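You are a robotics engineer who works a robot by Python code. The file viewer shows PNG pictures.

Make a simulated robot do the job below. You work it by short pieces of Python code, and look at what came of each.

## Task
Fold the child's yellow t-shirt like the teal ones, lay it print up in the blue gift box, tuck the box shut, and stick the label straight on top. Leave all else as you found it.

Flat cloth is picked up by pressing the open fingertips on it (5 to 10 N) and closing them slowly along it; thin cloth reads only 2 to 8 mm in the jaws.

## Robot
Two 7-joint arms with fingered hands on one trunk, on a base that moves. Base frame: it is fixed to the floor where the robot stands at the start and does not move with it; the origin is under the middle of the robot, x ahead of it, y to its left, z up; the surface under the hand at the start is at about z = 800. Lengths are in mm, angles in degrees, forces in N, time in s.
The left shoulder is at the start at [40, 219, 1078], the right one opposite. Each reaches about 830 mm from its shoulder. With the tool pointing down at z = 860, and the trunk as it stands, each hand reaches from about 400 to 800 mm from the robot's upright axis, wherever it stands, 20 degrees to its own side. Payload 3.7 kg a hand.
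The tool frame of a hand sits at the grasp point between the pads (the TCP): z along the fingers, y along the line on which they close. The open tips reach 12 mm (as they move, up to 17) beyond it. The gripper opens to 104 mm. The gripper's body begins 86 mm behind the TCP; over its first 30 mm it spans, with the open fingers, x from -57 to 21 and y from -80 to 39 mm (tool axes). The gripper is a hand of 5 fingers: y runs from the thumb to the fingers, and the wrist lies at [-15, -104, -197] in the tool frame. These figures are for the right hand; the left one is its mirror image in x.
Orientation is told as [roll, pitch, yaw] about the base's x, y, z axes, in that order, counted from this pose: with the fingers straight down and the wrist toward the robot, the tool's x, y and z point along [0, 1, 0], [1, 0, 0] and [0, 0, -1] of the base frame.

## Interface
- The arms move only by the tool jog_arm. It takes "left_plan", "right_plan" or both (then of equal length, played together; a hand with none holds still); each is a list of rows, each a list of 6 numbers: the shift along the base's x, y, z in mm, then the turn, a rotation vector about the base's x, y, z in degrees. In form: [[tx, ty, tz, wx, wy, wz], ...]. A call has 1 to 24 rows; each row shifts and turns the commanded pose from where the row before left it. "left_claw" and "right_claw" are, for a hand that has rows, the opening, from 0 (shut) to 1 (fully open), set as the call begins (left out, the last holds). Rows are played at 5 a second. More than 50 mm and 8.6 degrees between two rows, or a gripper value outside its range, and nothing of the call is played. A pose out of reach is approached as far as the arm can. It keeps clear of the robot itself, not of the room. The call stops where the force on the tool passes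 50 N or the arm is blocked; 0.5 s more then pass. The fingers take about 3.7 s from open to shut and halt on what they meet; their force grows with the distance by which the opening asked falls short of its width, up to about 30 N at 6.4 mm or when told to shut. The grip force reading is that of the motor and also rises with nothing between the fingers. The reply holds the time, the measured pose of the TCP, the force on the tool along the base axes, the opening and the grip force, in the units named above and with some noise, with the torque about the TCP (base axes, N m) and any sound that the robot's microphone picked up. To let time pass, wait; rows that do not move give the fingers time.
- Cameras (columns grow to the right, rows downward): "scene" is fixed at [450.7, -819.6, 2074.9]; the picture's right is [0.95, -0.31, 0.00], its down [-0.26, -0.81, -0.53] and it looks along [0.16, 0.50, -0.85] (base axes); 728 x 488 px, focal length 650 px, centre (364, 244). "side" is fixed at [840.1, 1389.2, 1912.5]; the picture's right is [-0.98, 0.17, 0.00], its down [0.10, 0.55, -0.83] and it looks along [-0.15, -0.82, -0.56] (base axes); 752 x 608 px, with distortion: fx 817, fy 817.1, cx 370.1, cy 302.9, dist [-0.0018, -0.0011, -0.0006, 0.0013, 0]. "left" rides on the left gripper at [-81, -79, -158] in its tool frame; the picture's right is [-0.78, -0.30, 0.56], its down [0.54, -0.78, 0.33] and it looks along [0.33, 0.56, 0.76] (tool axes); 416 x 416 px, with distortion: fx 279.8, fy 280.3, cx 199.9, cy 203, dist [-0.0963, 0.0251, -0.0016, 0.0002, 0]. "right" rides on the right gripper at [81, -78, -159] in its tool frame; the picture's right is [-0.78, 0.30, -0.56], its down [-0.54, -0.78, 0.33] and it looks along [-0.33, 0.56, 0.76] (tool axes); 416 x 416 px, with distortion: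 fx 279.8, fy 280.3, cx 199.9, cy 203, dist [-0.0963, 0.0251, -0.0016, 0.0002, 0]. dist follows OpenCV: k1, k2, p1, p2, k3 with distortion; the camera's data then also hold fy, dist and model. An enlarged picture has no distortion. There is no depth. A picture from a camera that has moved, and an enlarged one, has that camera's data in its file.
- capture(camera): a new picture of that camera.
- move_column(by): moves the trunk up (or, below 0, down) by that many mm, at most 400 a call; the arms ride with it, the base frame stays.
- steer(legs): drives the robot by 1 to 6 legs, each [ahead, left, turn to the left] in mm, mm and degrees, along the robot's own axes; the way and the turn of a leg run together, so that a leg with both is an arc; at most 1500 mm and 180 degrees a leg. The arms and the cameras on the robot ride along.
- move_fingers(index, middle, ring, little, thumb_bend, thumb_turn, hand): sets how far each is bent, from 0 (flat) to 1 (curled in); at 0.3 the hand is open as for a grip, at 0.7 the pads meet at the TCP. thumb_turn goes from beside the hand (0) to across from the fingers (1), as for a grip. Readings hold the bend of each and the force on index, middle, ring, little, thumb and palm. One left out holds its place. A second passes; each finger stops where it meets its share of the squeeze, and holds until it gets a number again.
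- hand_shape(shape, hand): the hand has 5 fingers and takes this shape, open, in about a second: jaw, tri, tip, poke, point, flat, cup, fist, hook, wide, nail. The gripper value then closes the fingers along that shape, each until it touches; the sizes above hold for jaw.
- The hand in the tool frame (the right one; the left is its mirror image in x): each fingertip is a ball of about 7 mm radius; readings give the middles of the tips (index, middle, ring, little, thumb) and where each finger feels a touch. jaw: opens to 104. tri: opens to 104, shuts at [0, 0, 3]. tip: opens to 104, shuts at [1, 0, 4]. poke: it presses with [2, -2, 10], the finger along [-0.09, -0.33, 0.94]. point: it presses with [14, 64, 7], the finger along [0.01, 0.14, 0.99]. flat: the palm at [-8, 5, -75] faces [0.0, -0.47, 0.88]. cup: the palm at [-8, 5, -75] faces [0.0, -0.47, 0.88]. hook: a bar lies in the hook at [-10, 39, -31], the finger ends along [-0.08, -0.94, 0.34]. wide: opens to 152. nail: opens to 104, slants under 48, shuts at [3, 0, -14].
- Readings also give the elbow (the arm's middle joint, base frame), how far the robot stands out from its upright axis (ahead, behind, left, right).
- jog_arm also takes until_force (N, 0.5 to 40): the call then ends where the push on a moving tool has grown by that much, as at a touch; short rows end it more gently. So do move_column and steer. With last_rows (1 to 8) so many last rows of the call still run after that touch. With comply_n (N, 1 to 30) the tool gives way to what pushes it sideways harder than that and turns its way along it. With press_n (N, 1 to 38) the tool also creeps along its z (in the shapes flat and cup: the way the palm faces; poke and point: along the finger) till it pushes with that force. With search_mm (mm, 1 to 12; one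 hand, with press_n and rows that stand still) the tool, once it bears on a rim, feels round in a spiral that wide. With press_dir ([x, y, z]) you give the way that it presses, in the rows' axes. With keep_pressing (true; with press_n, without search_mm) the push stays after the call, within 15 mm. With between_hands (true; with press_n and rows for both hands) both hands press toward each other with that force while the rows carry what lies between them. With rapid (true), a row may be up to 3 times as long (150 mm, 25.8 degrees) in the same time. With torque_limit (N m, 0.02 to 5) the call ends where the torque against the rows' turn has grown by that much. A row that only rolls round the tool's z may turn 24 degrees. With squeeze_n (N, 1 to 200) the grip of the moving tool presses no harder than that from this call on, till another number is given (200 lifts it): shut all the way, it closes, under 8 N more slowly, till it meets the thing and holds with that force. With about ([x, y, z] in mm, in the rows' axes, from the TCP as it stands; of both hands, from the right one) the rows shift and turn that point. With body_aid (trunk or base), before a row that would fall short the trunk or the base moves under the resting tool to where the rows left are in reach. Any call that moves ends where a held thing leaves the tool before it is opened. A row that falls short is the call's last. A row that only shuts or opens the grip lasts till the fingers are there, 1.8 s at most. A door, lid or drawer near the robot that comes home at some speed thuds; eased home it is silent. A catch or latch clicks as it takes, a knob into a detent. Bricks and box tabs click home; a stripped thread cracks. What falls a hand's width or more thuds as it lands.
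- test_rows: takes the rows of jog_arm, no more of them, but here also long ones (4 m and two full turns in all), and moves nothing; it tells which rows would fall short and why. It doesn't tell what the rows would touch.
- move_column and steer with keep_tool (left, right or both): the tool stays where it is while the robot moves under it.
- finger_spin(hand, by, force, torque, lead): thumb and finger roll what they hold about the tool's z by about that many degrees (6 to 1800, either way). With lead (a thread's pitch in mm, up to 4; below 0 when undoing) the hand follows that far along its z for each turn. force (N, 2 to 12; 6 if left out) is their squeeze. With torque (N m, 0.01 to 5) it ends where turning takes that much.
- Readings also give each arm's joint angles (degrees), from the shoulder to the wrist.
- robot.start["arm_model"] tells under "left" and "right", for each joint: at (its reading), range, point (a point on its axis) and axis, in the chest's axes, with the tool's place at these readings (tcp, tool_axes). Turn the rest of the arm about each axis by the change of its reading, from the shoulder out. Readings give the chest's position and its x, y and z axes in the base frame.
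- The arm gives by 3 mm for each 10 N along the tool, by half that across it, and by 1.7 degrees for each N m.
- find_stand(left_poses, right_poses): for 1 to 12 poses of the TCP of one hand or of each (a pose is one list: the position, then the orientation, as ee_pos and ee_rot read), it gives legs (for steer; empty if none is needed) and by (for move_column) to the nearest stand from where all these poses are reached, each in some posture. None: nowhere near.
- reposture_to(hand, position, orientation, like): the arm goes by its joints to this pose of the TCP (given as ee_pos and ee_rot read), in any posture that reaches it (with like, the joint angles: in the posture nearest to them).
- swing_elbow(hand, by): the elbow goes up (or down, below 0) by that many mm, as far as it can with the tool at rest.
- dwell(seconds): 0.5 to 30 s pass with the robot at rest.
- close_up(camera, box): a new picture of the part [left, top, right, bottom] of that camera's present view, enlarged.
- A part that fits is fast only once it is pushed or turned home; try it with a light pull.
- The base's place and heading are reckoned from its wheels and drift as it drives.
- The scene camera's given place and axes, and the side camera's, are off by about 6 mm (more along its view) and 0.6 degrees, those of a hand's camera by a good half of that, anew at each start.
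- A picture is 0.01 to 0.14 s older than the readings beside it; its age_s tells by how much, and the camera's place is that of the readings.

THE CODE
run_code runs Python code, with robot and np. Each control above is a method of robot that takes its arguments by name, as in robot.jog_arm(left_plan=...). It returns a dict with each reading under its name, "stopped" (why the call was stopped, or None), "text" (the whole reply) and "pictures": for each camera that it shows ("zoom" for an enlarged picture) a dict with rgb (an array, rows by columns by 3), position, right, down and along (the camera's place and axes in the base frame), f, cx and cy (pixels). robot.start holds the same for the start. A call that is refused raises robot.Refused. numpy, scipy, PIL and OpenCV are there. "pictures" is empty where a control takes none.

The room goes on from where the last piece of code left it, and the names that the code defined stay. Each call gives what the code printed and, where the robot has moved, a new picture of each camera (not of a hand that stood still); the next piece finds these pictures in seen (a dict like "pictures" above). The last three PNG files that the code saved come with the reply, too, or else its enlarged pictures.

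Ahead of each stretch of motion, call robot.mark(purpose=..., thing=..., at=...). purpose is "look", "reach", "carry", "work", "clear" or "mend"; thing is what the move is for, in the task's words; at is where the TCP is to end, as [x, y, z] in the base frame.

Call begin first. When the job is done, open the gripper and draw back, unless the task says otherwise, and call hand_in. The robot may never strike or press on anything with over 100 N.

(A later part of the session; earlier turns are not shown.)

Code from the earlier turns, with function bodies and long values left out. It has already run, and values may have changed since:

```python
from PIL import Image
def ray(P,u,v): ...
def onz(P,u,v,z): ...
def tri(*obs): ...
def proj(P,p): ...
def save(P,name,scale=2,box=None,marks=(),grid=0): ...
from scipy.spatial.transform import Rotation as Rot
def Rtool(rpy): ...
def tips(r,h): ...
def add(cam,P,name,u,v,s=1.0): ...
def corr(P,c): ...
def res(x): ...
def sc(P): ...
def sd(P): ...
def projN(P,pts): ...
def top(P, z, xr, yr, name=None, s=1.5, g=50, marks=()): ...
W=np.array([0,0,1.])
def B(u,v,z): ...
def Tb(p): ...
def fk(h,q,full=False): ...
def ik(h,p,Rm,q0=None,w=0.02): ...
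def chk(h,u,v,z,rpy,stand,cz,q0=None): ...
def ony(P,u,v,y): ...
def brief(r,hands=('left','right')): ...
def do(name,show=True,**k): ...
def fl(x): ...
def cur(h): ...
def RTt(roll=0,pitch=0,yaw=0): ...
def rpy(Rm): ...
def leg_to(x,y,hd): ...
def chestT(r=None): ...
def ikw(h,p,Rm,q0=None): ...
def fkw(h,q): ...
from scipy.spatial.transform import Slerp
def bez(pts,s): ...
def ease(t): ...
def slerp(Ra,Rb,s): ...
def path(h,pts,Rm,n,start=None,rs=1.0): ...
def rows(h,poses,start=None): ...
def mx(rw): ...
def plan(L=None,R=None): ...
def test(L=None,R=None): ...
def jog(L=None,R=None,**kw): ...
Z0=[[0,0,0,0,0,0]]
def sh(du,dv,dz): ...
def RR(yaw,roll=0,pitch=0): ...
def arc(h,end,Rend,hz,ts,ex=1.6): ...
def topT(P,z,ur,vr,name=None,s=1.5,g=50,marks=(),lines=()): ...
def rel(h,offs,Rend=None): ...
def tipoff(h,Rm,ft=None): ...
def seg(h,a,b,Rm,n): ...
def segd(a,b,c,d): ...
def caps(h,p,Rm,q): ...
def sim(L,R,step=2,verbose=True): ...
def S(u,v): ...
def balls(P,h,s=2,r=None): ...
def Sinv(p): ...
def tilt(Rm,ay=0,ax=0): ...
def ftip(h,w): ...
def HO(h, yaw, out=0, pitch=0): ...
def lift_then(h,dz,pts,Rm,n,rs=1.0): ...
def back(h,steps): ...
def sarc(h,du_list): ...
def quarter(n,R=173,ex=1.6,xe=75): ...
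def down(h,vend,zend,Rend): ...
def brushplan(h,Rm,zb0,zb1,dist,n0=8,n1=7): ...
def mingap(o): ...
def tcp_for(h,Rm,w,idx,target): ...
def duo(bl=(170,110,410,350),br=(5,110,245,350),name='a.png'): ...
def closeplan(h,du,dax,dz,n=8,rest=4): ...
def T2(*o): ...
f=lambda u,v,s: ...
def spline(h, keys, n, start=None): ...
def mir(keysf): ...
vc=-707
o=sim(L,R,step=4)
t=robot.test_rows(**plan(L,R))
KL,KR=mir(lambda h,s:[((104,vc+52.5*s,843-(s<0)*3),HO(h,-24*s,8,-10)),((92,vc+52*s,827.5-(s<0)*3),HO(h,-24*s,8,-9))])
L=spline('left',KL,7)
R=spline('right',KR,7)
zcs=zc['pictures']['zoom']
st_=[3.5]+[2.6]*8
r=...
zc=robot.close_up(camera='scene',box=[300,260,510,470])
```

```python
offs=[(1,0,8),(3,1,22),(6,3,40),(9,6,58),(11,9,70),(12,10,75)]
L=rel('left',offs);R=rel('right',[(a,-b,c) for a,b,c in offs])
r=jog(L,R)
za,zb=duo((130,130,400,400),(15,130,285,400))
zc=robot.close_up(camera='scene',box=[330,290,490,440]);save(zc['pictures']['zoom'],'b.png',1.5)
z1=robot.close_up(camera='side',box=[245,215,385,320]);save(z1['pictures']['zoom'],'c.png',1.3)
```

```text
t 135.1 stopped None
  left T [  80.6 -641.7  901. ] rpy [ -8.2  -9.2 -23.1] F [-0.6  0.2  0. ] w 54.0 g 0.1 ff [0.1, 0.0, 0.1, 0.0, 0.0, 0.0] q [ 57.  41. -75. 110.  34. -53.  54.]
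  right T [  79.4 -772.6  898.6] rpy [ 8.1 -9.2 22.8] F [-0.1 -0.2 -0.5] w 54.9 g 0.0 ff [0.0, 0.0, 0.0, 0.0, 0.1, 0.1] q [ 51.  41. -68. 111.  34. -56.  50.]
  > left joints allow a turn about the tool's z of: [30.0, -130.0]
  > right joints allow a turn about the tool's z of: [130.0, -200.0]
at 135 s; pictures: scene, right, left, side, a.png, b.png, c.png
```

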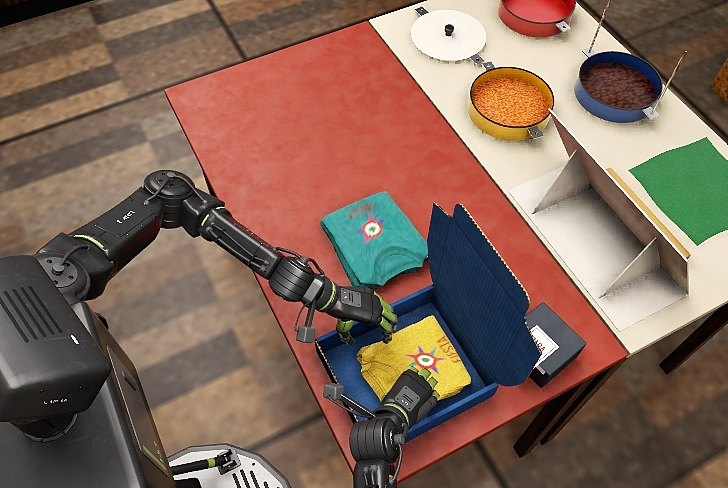

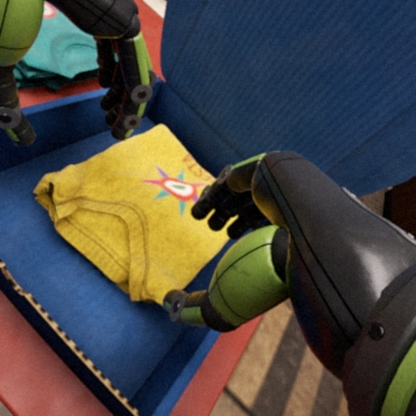

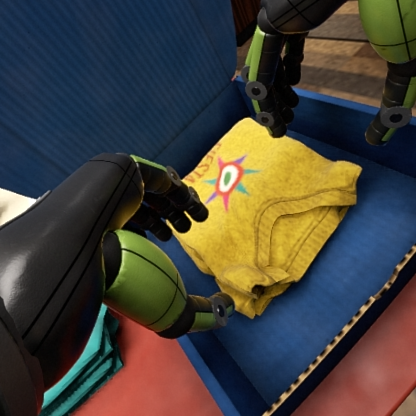

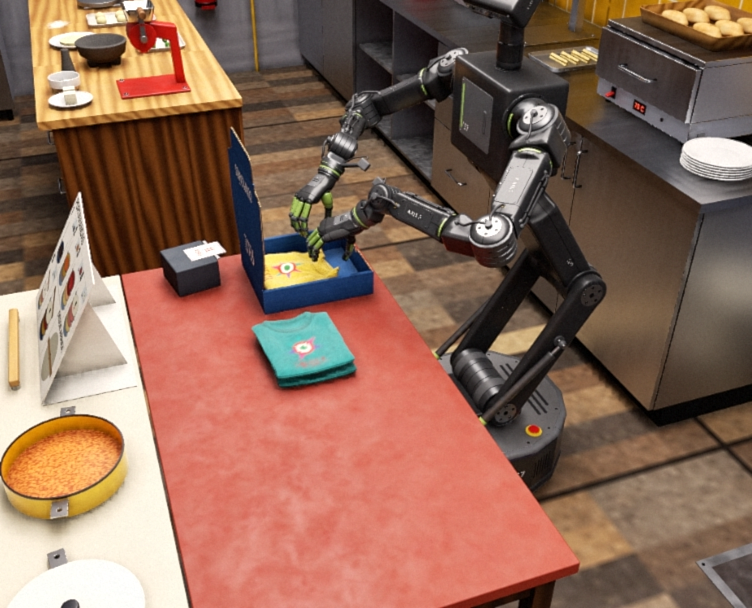

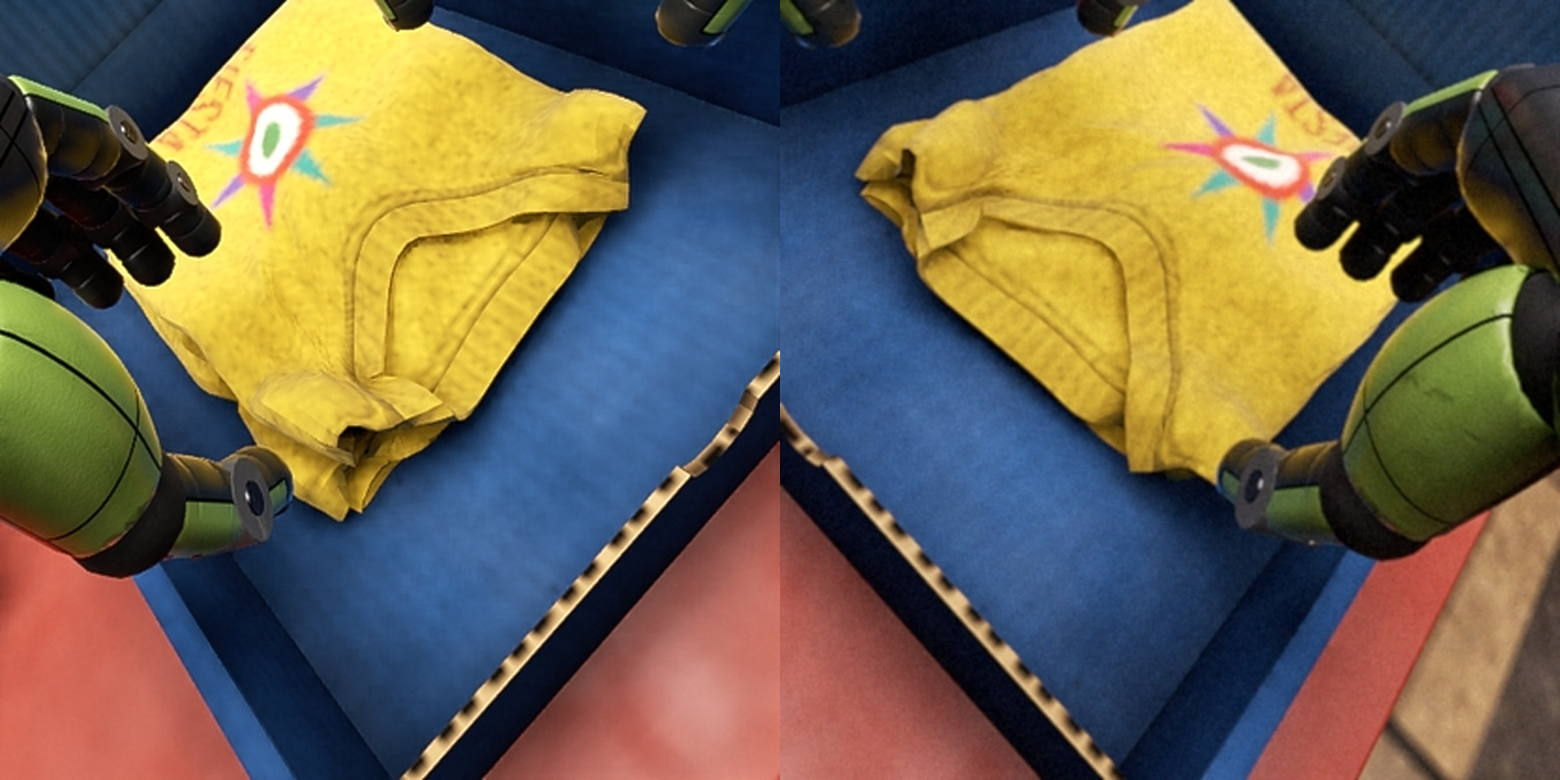

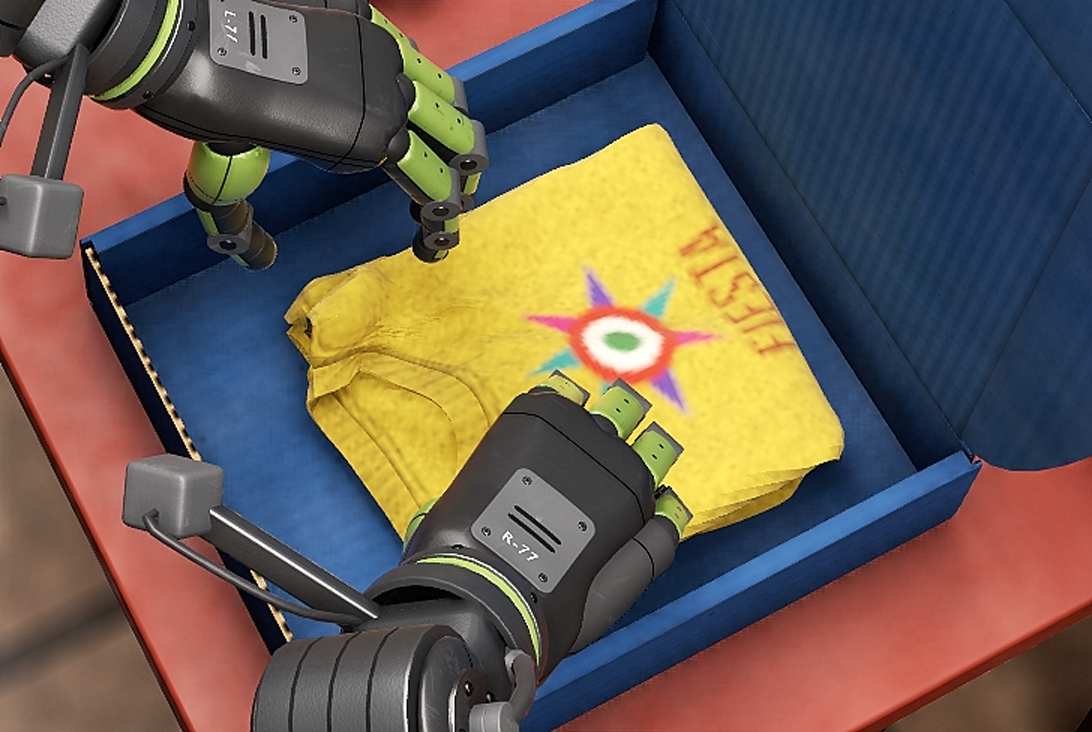

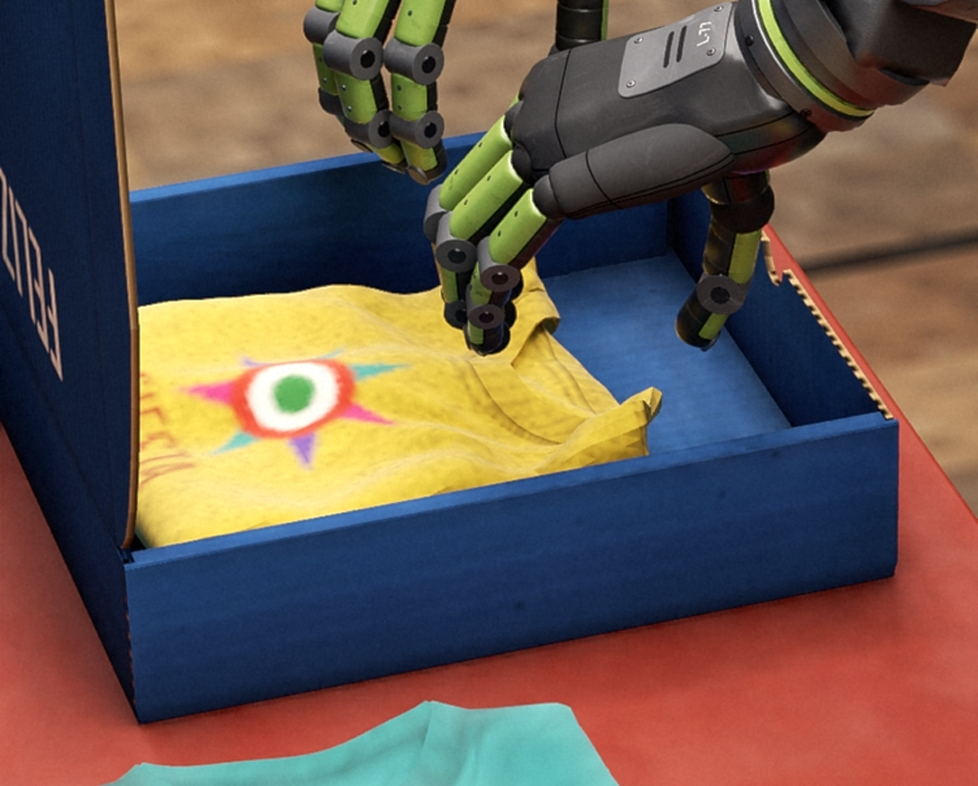

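```python
zcs=sc(zc['pictures']['zoom']);zs=sd(z1['pictures']['zoom'])
a=topT(zcs,830,(-20,270),(-835,-575),None,s=2.6,g=25);b=topT(seen['left'],828,(-20,270),(-835,-575),None,s=2.6,g=25);c=topT(seen['right'],826,(-20,270),(-835,-575),None,s=2.6,g=25)
Image.fromarray(np.hstack([a,b,c])).save('a.png')
k=416/780
g=lambda u,v:(u*k,v*k)
print('logo',T2((zcs,*f(620,342,1.5)),(zs,*f(293,395,1.3))),T2((za,*g(270,143)),(zb,*g(1260-780,163))))
print('shL top',T2((zcs,*f(312,333,1.5)),(zs,*f(657,390,1.3))),T2((za,*g(340,446)),(zb,*g(903-780,150))))
print('hemL corner',T2((za,*g(342,519)),(zb,*g(858-780,177))))
print('collar tip R',T2((za,*g(628,207)),(zb,*g(1131-780,470))))
print('neck',T2((za,*g(393,255)),(zb,*g(1120-780,257))))
```

```text
logo (array([ 171.8, -711.3,  839.3]), [1.0, 1.0]) (array([ 180. , -714. ,  830.5]), [1.6, 1.6])
shL top (array([  55.3, -653. ,  850.9]), [1.7, 1.7]) (array([  66.1, -645.7,  834.7]), [0.3, 0.3])
hemL corner (array([  66.5, -627.2,  795.3]), [0.5, 0.5])
collar tip R (array([  59. , -766.8,  814. ]), [0.2, 0.2])
neck (array([ 110.3, -708.6,  813.6]), [1.2, 1.2])
at 135 s; pictures: none, as the robot has not moved
```

View /workdir/runs/start0/a.png

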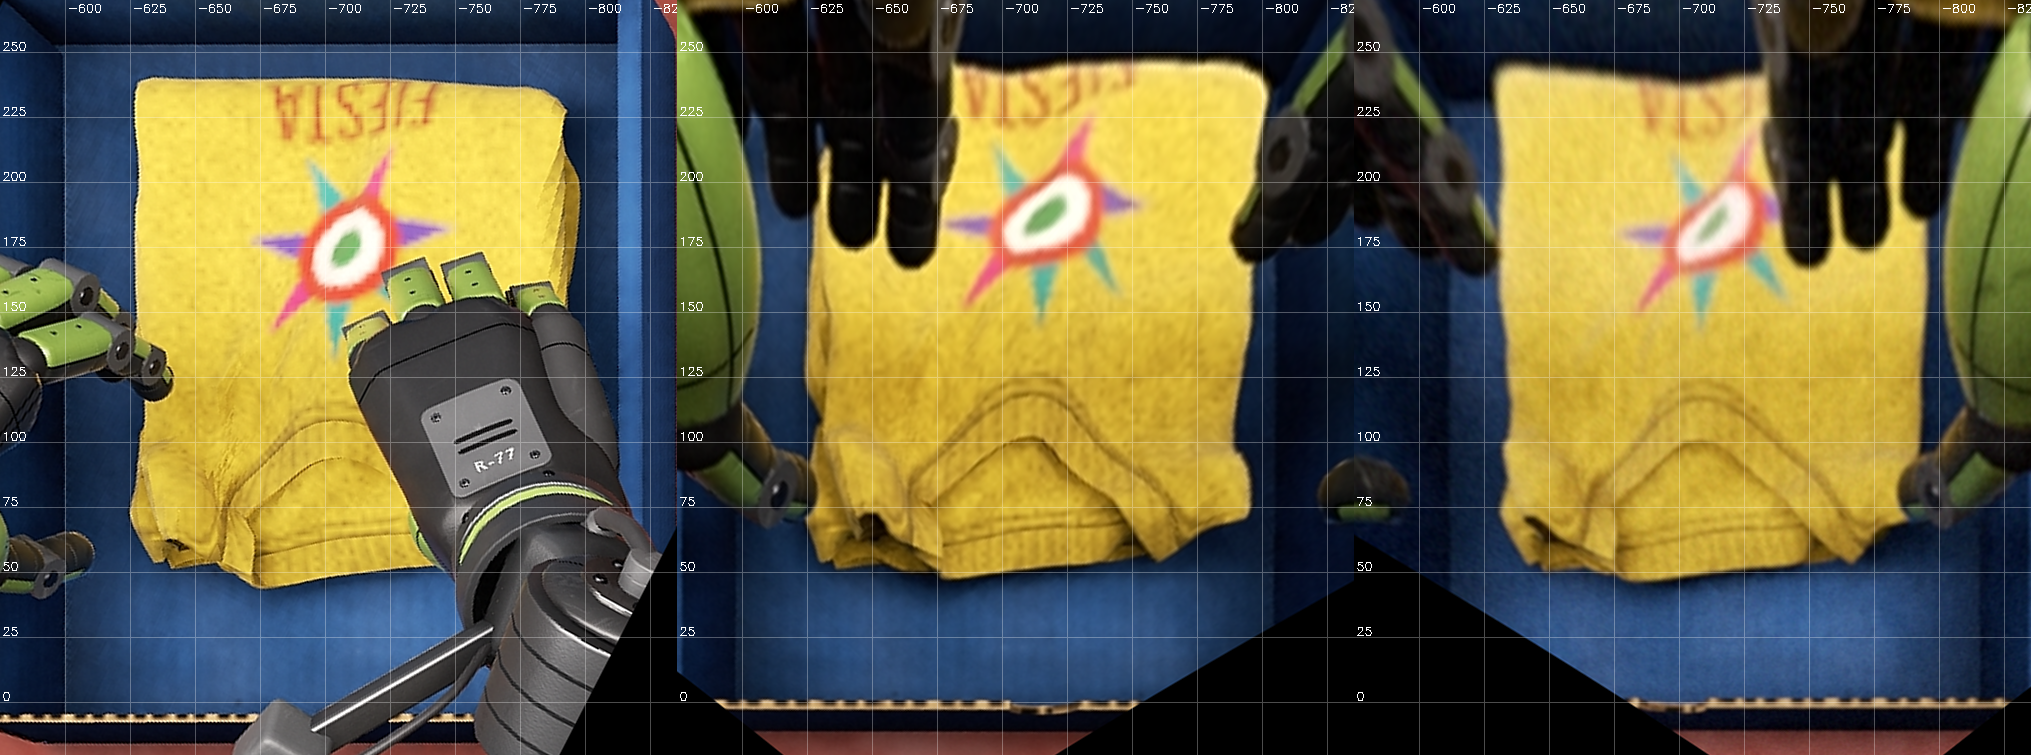

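```python
za2,zb2=duo((175,215,315,355),(20,140,130,250))
zc2=robot.close_up(camera='scene',box=[345,330,415,400]);save(zc2['pictures']['zoom'],'b.png',1.3)
zc3=robot.close_up(camera='scene',box=[410,345,490,425]);save(zc3['pictures']['zoom'],'c.png',1.3)
```

```text
at 135 s; pictures: a.png, b.png, c.png
```

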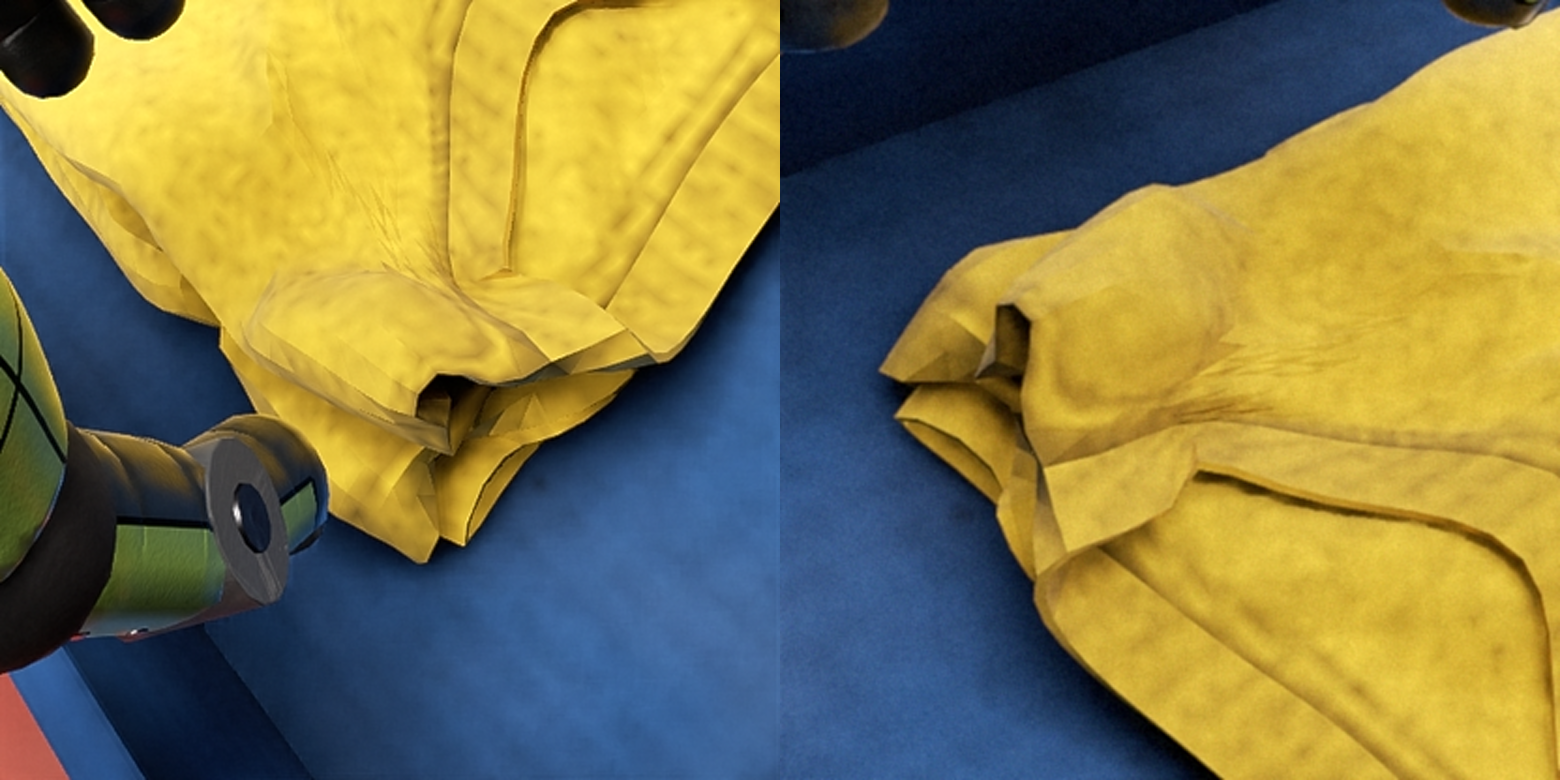

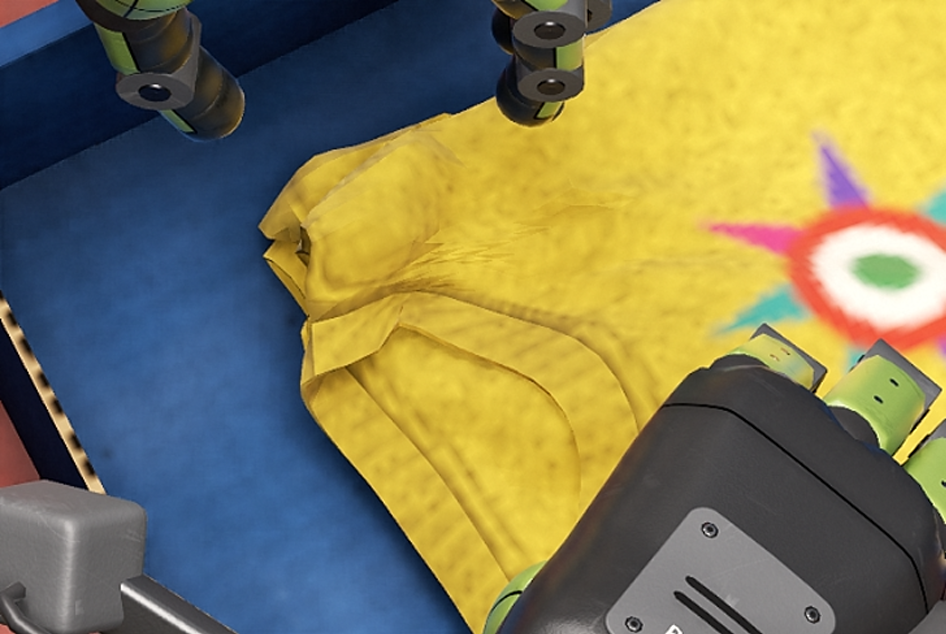

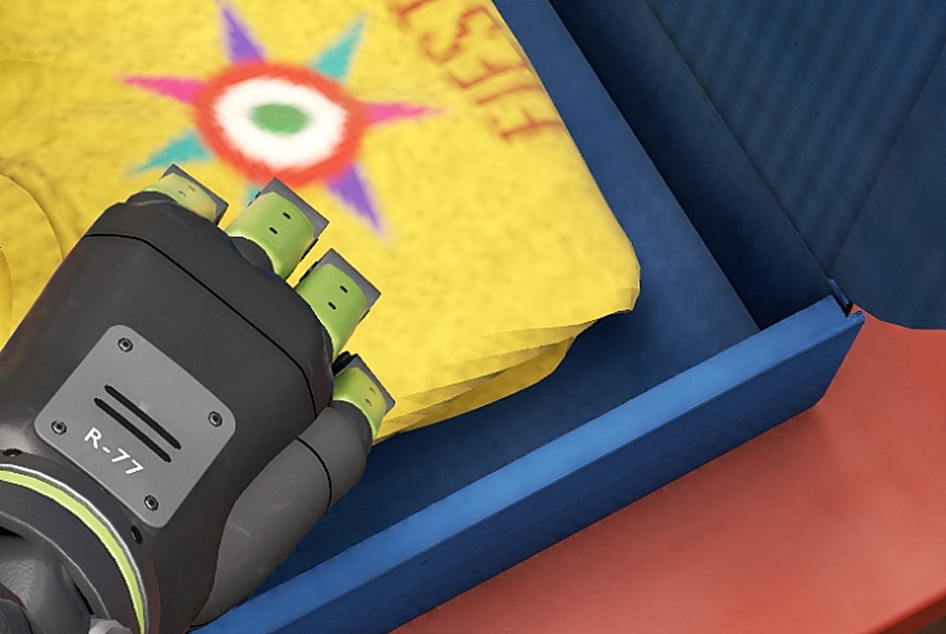

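```python
RL=HO('left',-22,10,0);RRr=HO('right',22,10,0)
gL=tcp_for('left',RL,18,4,(93,-658));gR=tcp_for('right',RRr,18,4,(93,-760));print(gL,gR)
L=path('left',[B(gL[0],gL[1]+4,880),B(*gL,850)],RL,8,rs=0.7);R=path('right',[B(gR[0],gR[1]-4,880),B(*gR,847)],RRr,8,rs=0.7)
o=sim(L,R,step=4)
if mingap(o)>8:
    robot.mark(purpose='work',thing='folded yellow t-shirt, smooth it flat in the box',at=fl(B(*gL,830)))
    r=jog(L,R,left_claw=0.17,right_claw=0.17)
    r=do('jog_arm',left_plan=[sh(0,1,-9),sh(0,1,-5)]+Z0*4,right_plan=[sh(0,-1,-9),sh(0,-1,-5)]+Z0*4,press_n=6)
    za,zb=duo((130,110,410,390),(5,110,285,390))
```

```text
[ 108.  -663.5] [ 108.  -754.5]
3  l [ 100. -655.  880.] e0 m46 r [ 100. -761.  877.] e0 m45 gap 21 ('cam', 'cam')
7  l [ 108. -664.  850.] e0 m52 r [ 108. -754.  847.] e0 m51 gap 3 ('cam', 'cam')
at 135 s; pictures: none, as the robot has not moved
```

```python
RL=HO('left',-27,11,0);RRr=HO('right',27,11,0)
gL=tcp_for('left',RL,18,4,(93,-657));gR=tcp_for('right',RRr,18,4,(93,-760));print(gL,gR)
L=path('left',[B(gL[0],gL[1]+4,880),B(*gL,850)],RL,8,rs=0.7);R=path('right',[B(gR[0],gR[1]-4,880),B(*gR,847)],RRr,8,rs=0.7)
o=sim(L,R,step=4)
if mingap(o)>12:
    robot.mark(purpose='work',thing='folded yellow t-shirt, smooth it flat in the box',at=fl(B(*gL,830)))
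    r=jog(L,R,left_claw=0.17,right_claw=0.17)
    r=do('jog_arm',left_plan=[sh(0,1,-9),sh(0,1,-5)]+Z0*4,right_plan=[sh(0,-1,-9),sh(0,-1,-5)]+Z0*4,press_n=6)
    za,zb=duo((130,110,410,390),(5,110,285,390))
```

```text
[ 107.5 -663.8] [ 107.5 -753.2]
3  l [ 100. -655.  880.] e0 m47 r [ 100. -760.  877.] e0 m46 gap 37 ('cam', 'cam')
7  l [ 108. -664.  850.] e0 m54 r [ 108. -753.  847.] e0 m53 gap 23 ('cam', 'cam')
t 137.0 stopped None
  left T [ 107.  -663.6  850.1] rpy [-10.7   0.2 -26.9] F [-0.3  0.7 -0.3] w 17.1 g 0.0 ff [0.1, 0.1, 0.0, 0.0, 0.1, 0.0] q [ 60.  32. -78.  91.  51. -49.  40.]
  right T [ 108.1 -753.   847.2] rpy [11.   0.3 26.8] F [-0.5 -0.3 -0.2] w 17.7 g 0.0 ff [0.1, 0.1, 0.1, 0.0, 0.0, 0.0] q [ 55.  32. -72.  92.  50. -52.  36.]
  > left joints allow a turn about the tool's z of: [100.0, -140.0]
  > right joints allow a turn about the tool's z of: [140.0, -100.0]
t 138.7 stopped None
  left T [ 107.  -663.   829.8] rpy [-10.5  -0.2 -26.9] F [1.2 0.3 4.2] w 19.5 g 0.0 ff [0.1, 0.1, 0.0, 0.0, 0.1, 0.1] q [ 58.  31. -79.  89.  49. -47.  39.]
  right T [ 107.6 -753.3  825.5] rpy [10.9  0.  26.7] F [ 0.9 -1.1  4.7] w 16.5 g 0.1 ff [0.1, 0.0, 0.0, 0.0, 0.0, 0.0] q [ 53.  32. -72.  89.  48. -49.  35.]
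  > left joints allow a turn about the tool's z of: [90.0, -140.0]
  > right joints allow a turn about the tool's z of: [140.0, -90.0]
at 140 s; pictures: scene, right, left, side, a.png
```

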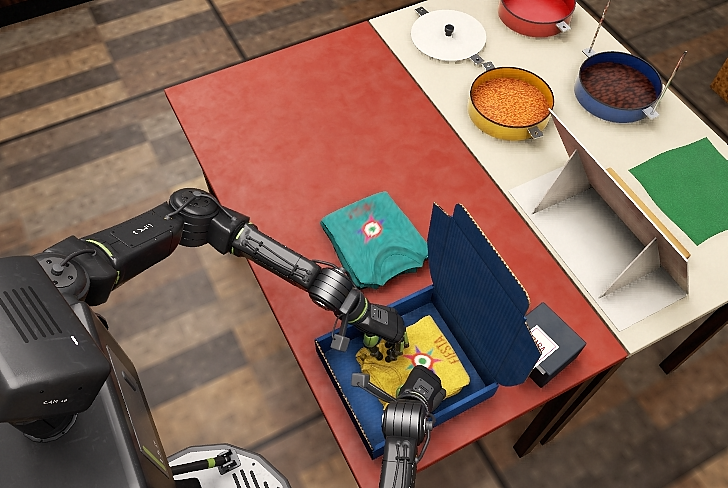

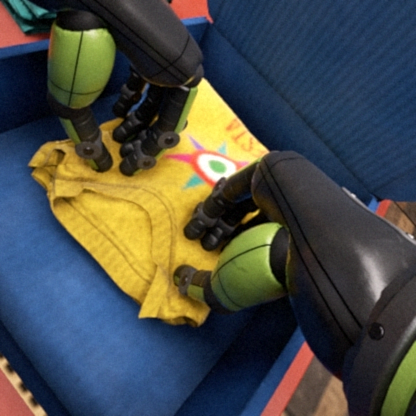

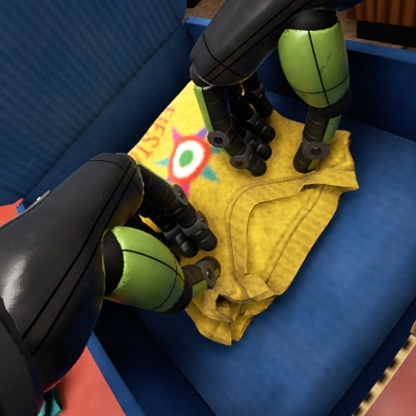

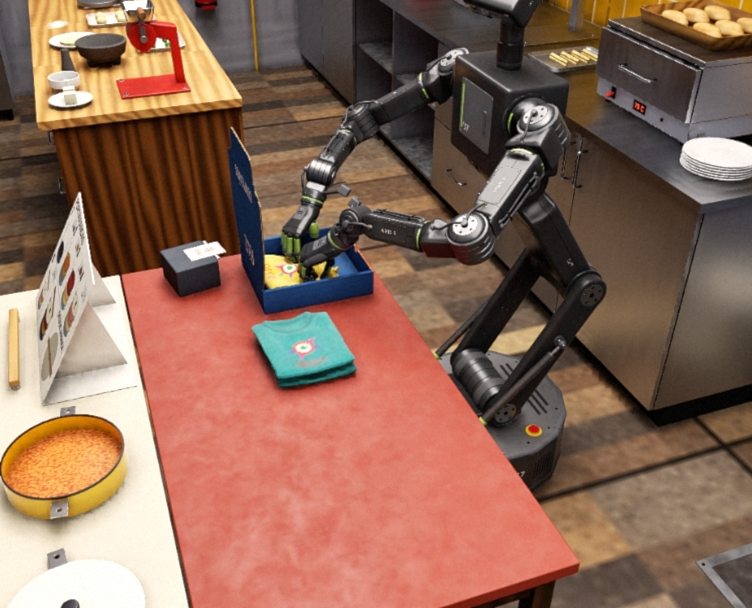

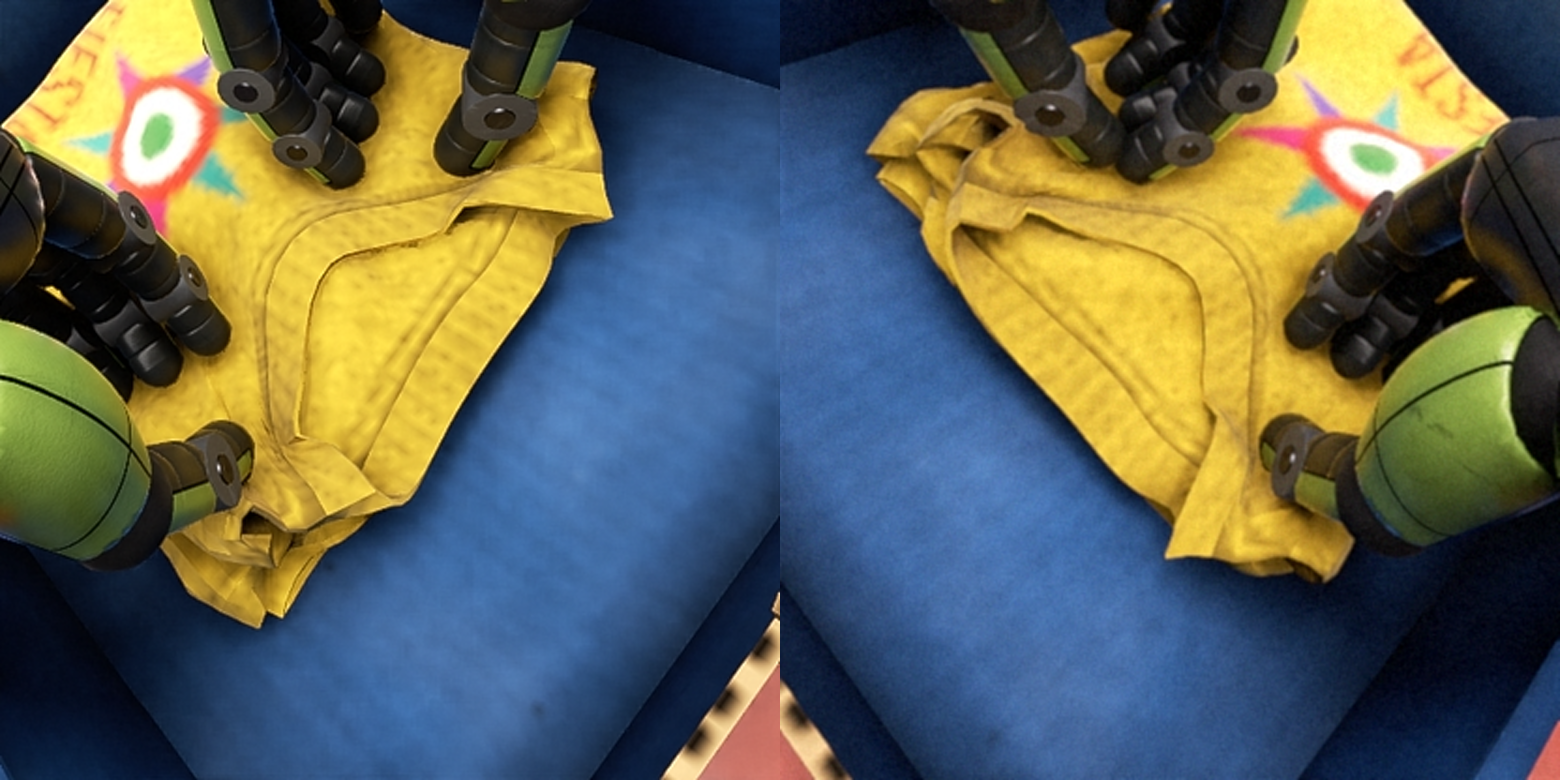

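```python
def sweep(h,dist,dax,dz,n=11,rest=2):
    p,Ra=cur(h);y=Ra[:,1].copy();y[2]=0;y/=np.linalg.norm(y);w=np.cumsum([1.5]+[1]*(n-1));w/=w[-1]
    A=[(p+f*(-dist*y+dz*W),tilt(Ra,0,dax*f)) for f in w];return A+[A[-1]]*rest
r=jog(sweep('left',30,-3.5,-3.5),sweep('right',30,-2.5,-2.5),left_claw=0.76,right_claw=0.76)
za,zb=duo((130,110,410,390),(5,110,285,390))
zc=robot.close_up(camera='scene',box=[330,290,490,440]);save(zc['pictures']['zoom'],'b.png',1.5)
```

```text
t 143.6 stopped None
  left T [  81.  -649.8  826.2] rpy [-10.5  -3.6 -26.5] F [ 1.1 -0.5  4.4] w 77.4 g 0.1 ff [0.0, 0.0, 0.1, 0.0, 0.0, 0.0] q [ 53.  36. -78.  97.  41. -45.  45.]
  right T [  81.  -766.3  823.1] rpy [10.9 -2.4 26.6] F [1.2 0.3 3.2] w 78.0 g 0.0 ff [0.0, 0.0, 0.0, 0.1, 0.1, 0.0] q [ 48.  37. -71.  97.  42. -48.  39.]
  > left joints allow a turn about the tool's z of: [20.0, -180.0]
  > right joints allow a turn about the tool's z of: [180.0, -130.0]
at 145 s; pictures: scene, right, left, side, a.png, b.png
```

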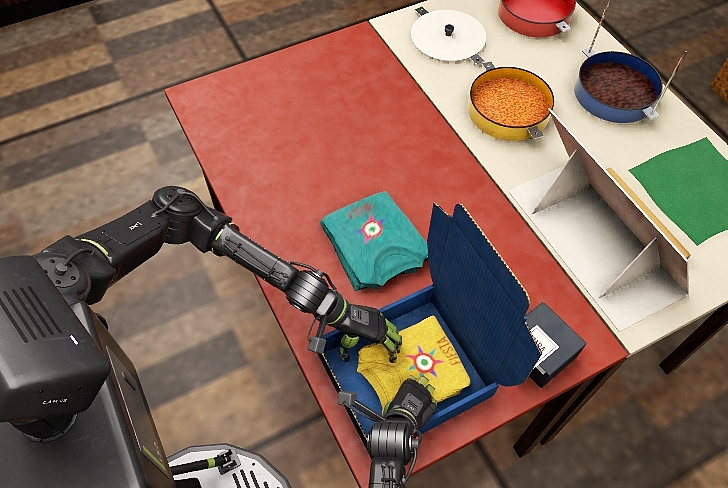

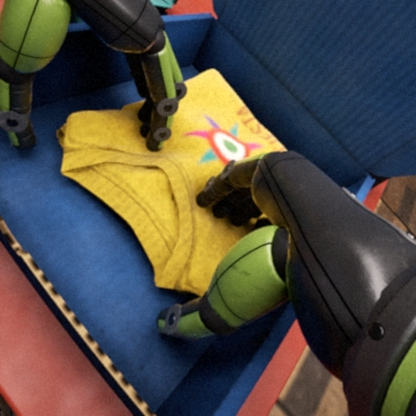

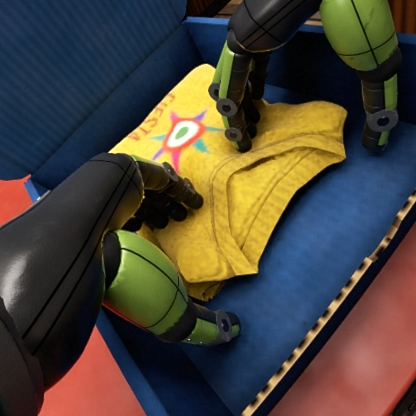

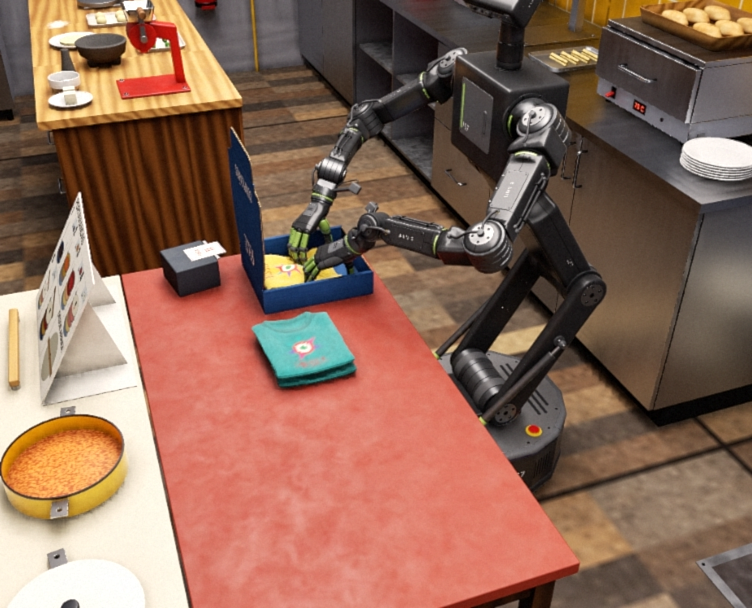

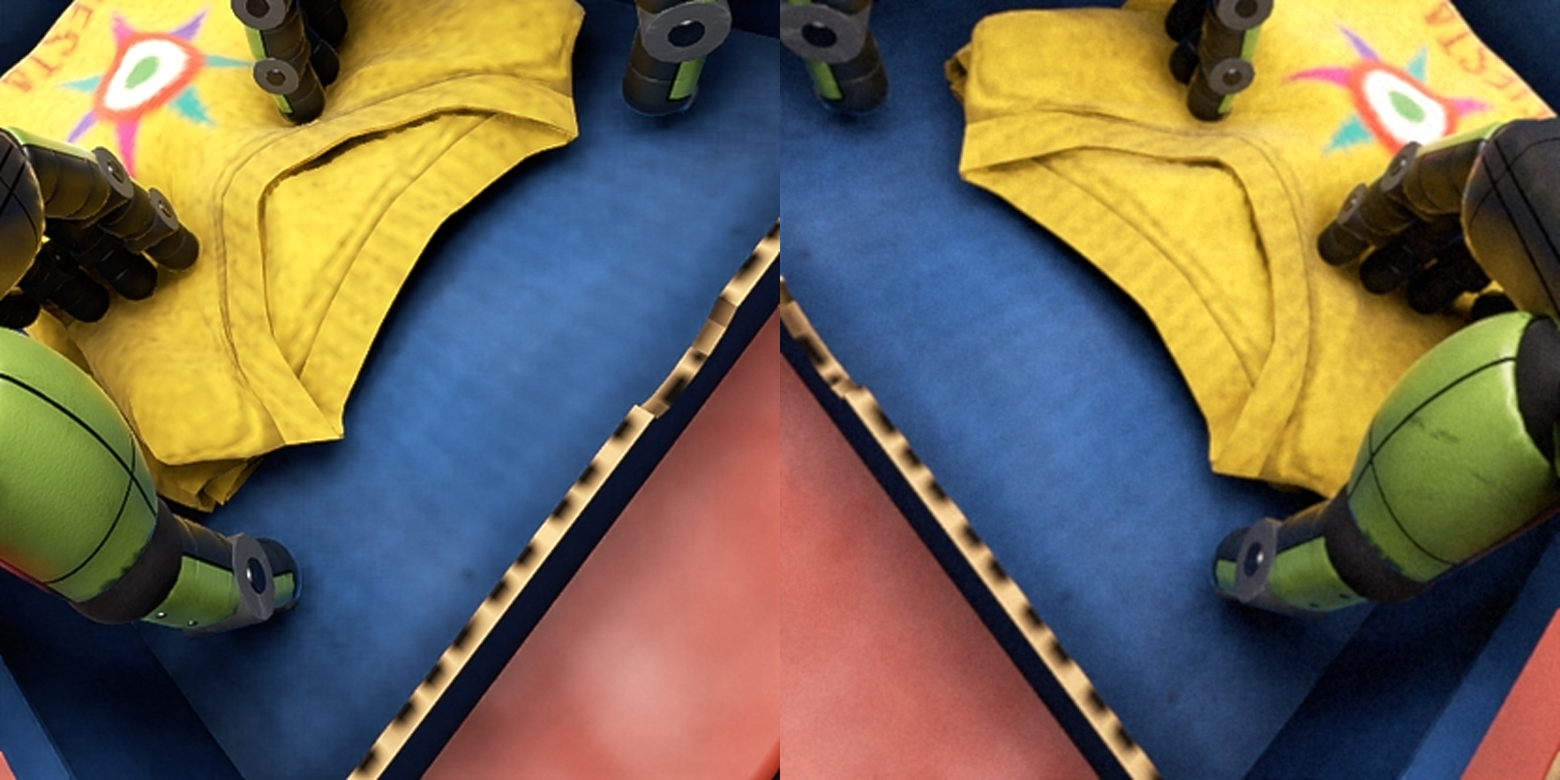

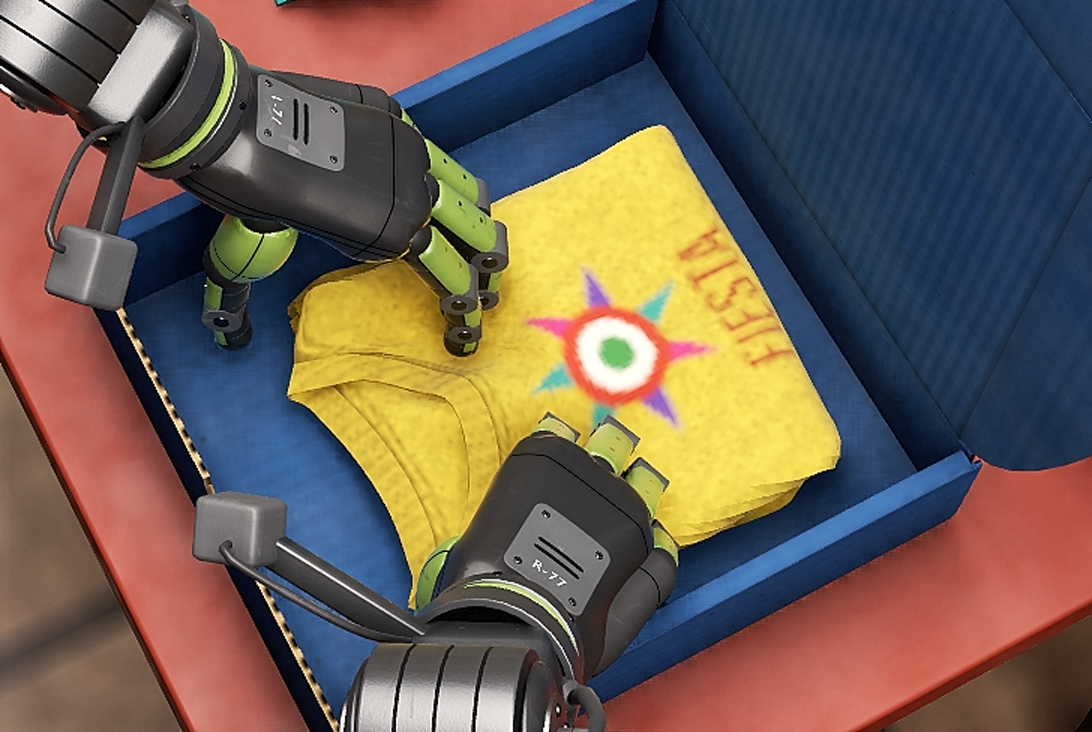

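```python
RL=HO('left',-25,9,-3);RRr=HO('right',25,9,-3)
L=lift_then('left',26,[B(100,-651,872),B(186,-655,880),B(186,-655,852)],RL,8)
R=lift_then('right',26,[B(100,-764,870),B(186,-759,878),B(186,-759,849)],RRr,8)
o=sim(L,R,step=5)
if mingap(o)>12:
    robot.mark(purpose='work',thing='folded yellow t-shirt, pat the fold flat',at=fl(B(186,-655,830)))
    r=jog(L,R,left_claw=0.55,right_claw=0.55)
    if r['stopped'] is None:
        r=do('jog_arm',left_plan=[sh(0,1,-10),sh(0,1,-7),sh(0,0,-3)]+Z0*4,right_plan=[sh(0,-1,-10),sh(0,-1,-7),sh(0,0,-3)]+Z0*4,press_n=9)
    zc=robot.close_up(camera='scene',box=[330,290,490,440])
```

```text
4  l [ 117. -652.  867.] e0 m51 r [ 117. -763.  865.] e0 m51 gap 44 ('cam', 'cam')
9  l [ 186. -655.  852.] e0 m47 r [ 186. -759.  849.] e0 m48 gap 26 ('cam', 'cam')
t 147.5 stopped None
  left T [ 184.6 -653.7  849.3] rpy [ -9.4  -2.5 -24.4] F [-0.3  0.7 -0.3] w 56.7 g 0.0 ff [0.0, 0.0, 0.0, 0.1, 0.1, 0.0] q [ 63.  25. -77.  73.  56. -44.  29.]
  right T [ 185.6 -759.1  846.3] rpy [ 9.3 -2.7 24.3] F [-0.1 -0.4 -0.4] w 56.7 g 0.1 ff [0.1, 0.0, 0.1, 0.1, 0.1, 0.1] q [ 58.  25. -70.  74.  54. -46.  27.]
  > left joints allow a turn about the tool's z of: [60.0, -100.0]
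  > right joints allow a turn about the tool's z of: [110.0, -60.0]
t 149.5 stopped None
  left T [ 184.8 -654.3  826.3] rpy [ -9.3  -2.9 -24.6] F [-0.4  0.3 10. ] w 58.8 g 9.7 ff [0.0, 0.1, 0.0, 0.0, 0.1, 0.0] q [ 60.  23. -77.  69.  56. -41.  27.]
  right T [ 185.9 -759.3  823.1] rpy [ 9.3 -3.  24.3] F [-0.6 -1.2  9.4] w 56.7 g 0.0 ff [0.1, 0.0, 0.0, 0.0, 0.0, 0.1] q [ 57.  24. -71.  70.  53. -43.  24.]
  > left joints allow a turn about the tool's z of: [50.0, -100.0]
  > right joints allow a turn about the tool's z of: [100.0, -60.0]
at 150 s; pictures: scene, right, left, side, 202_zoom.png
```

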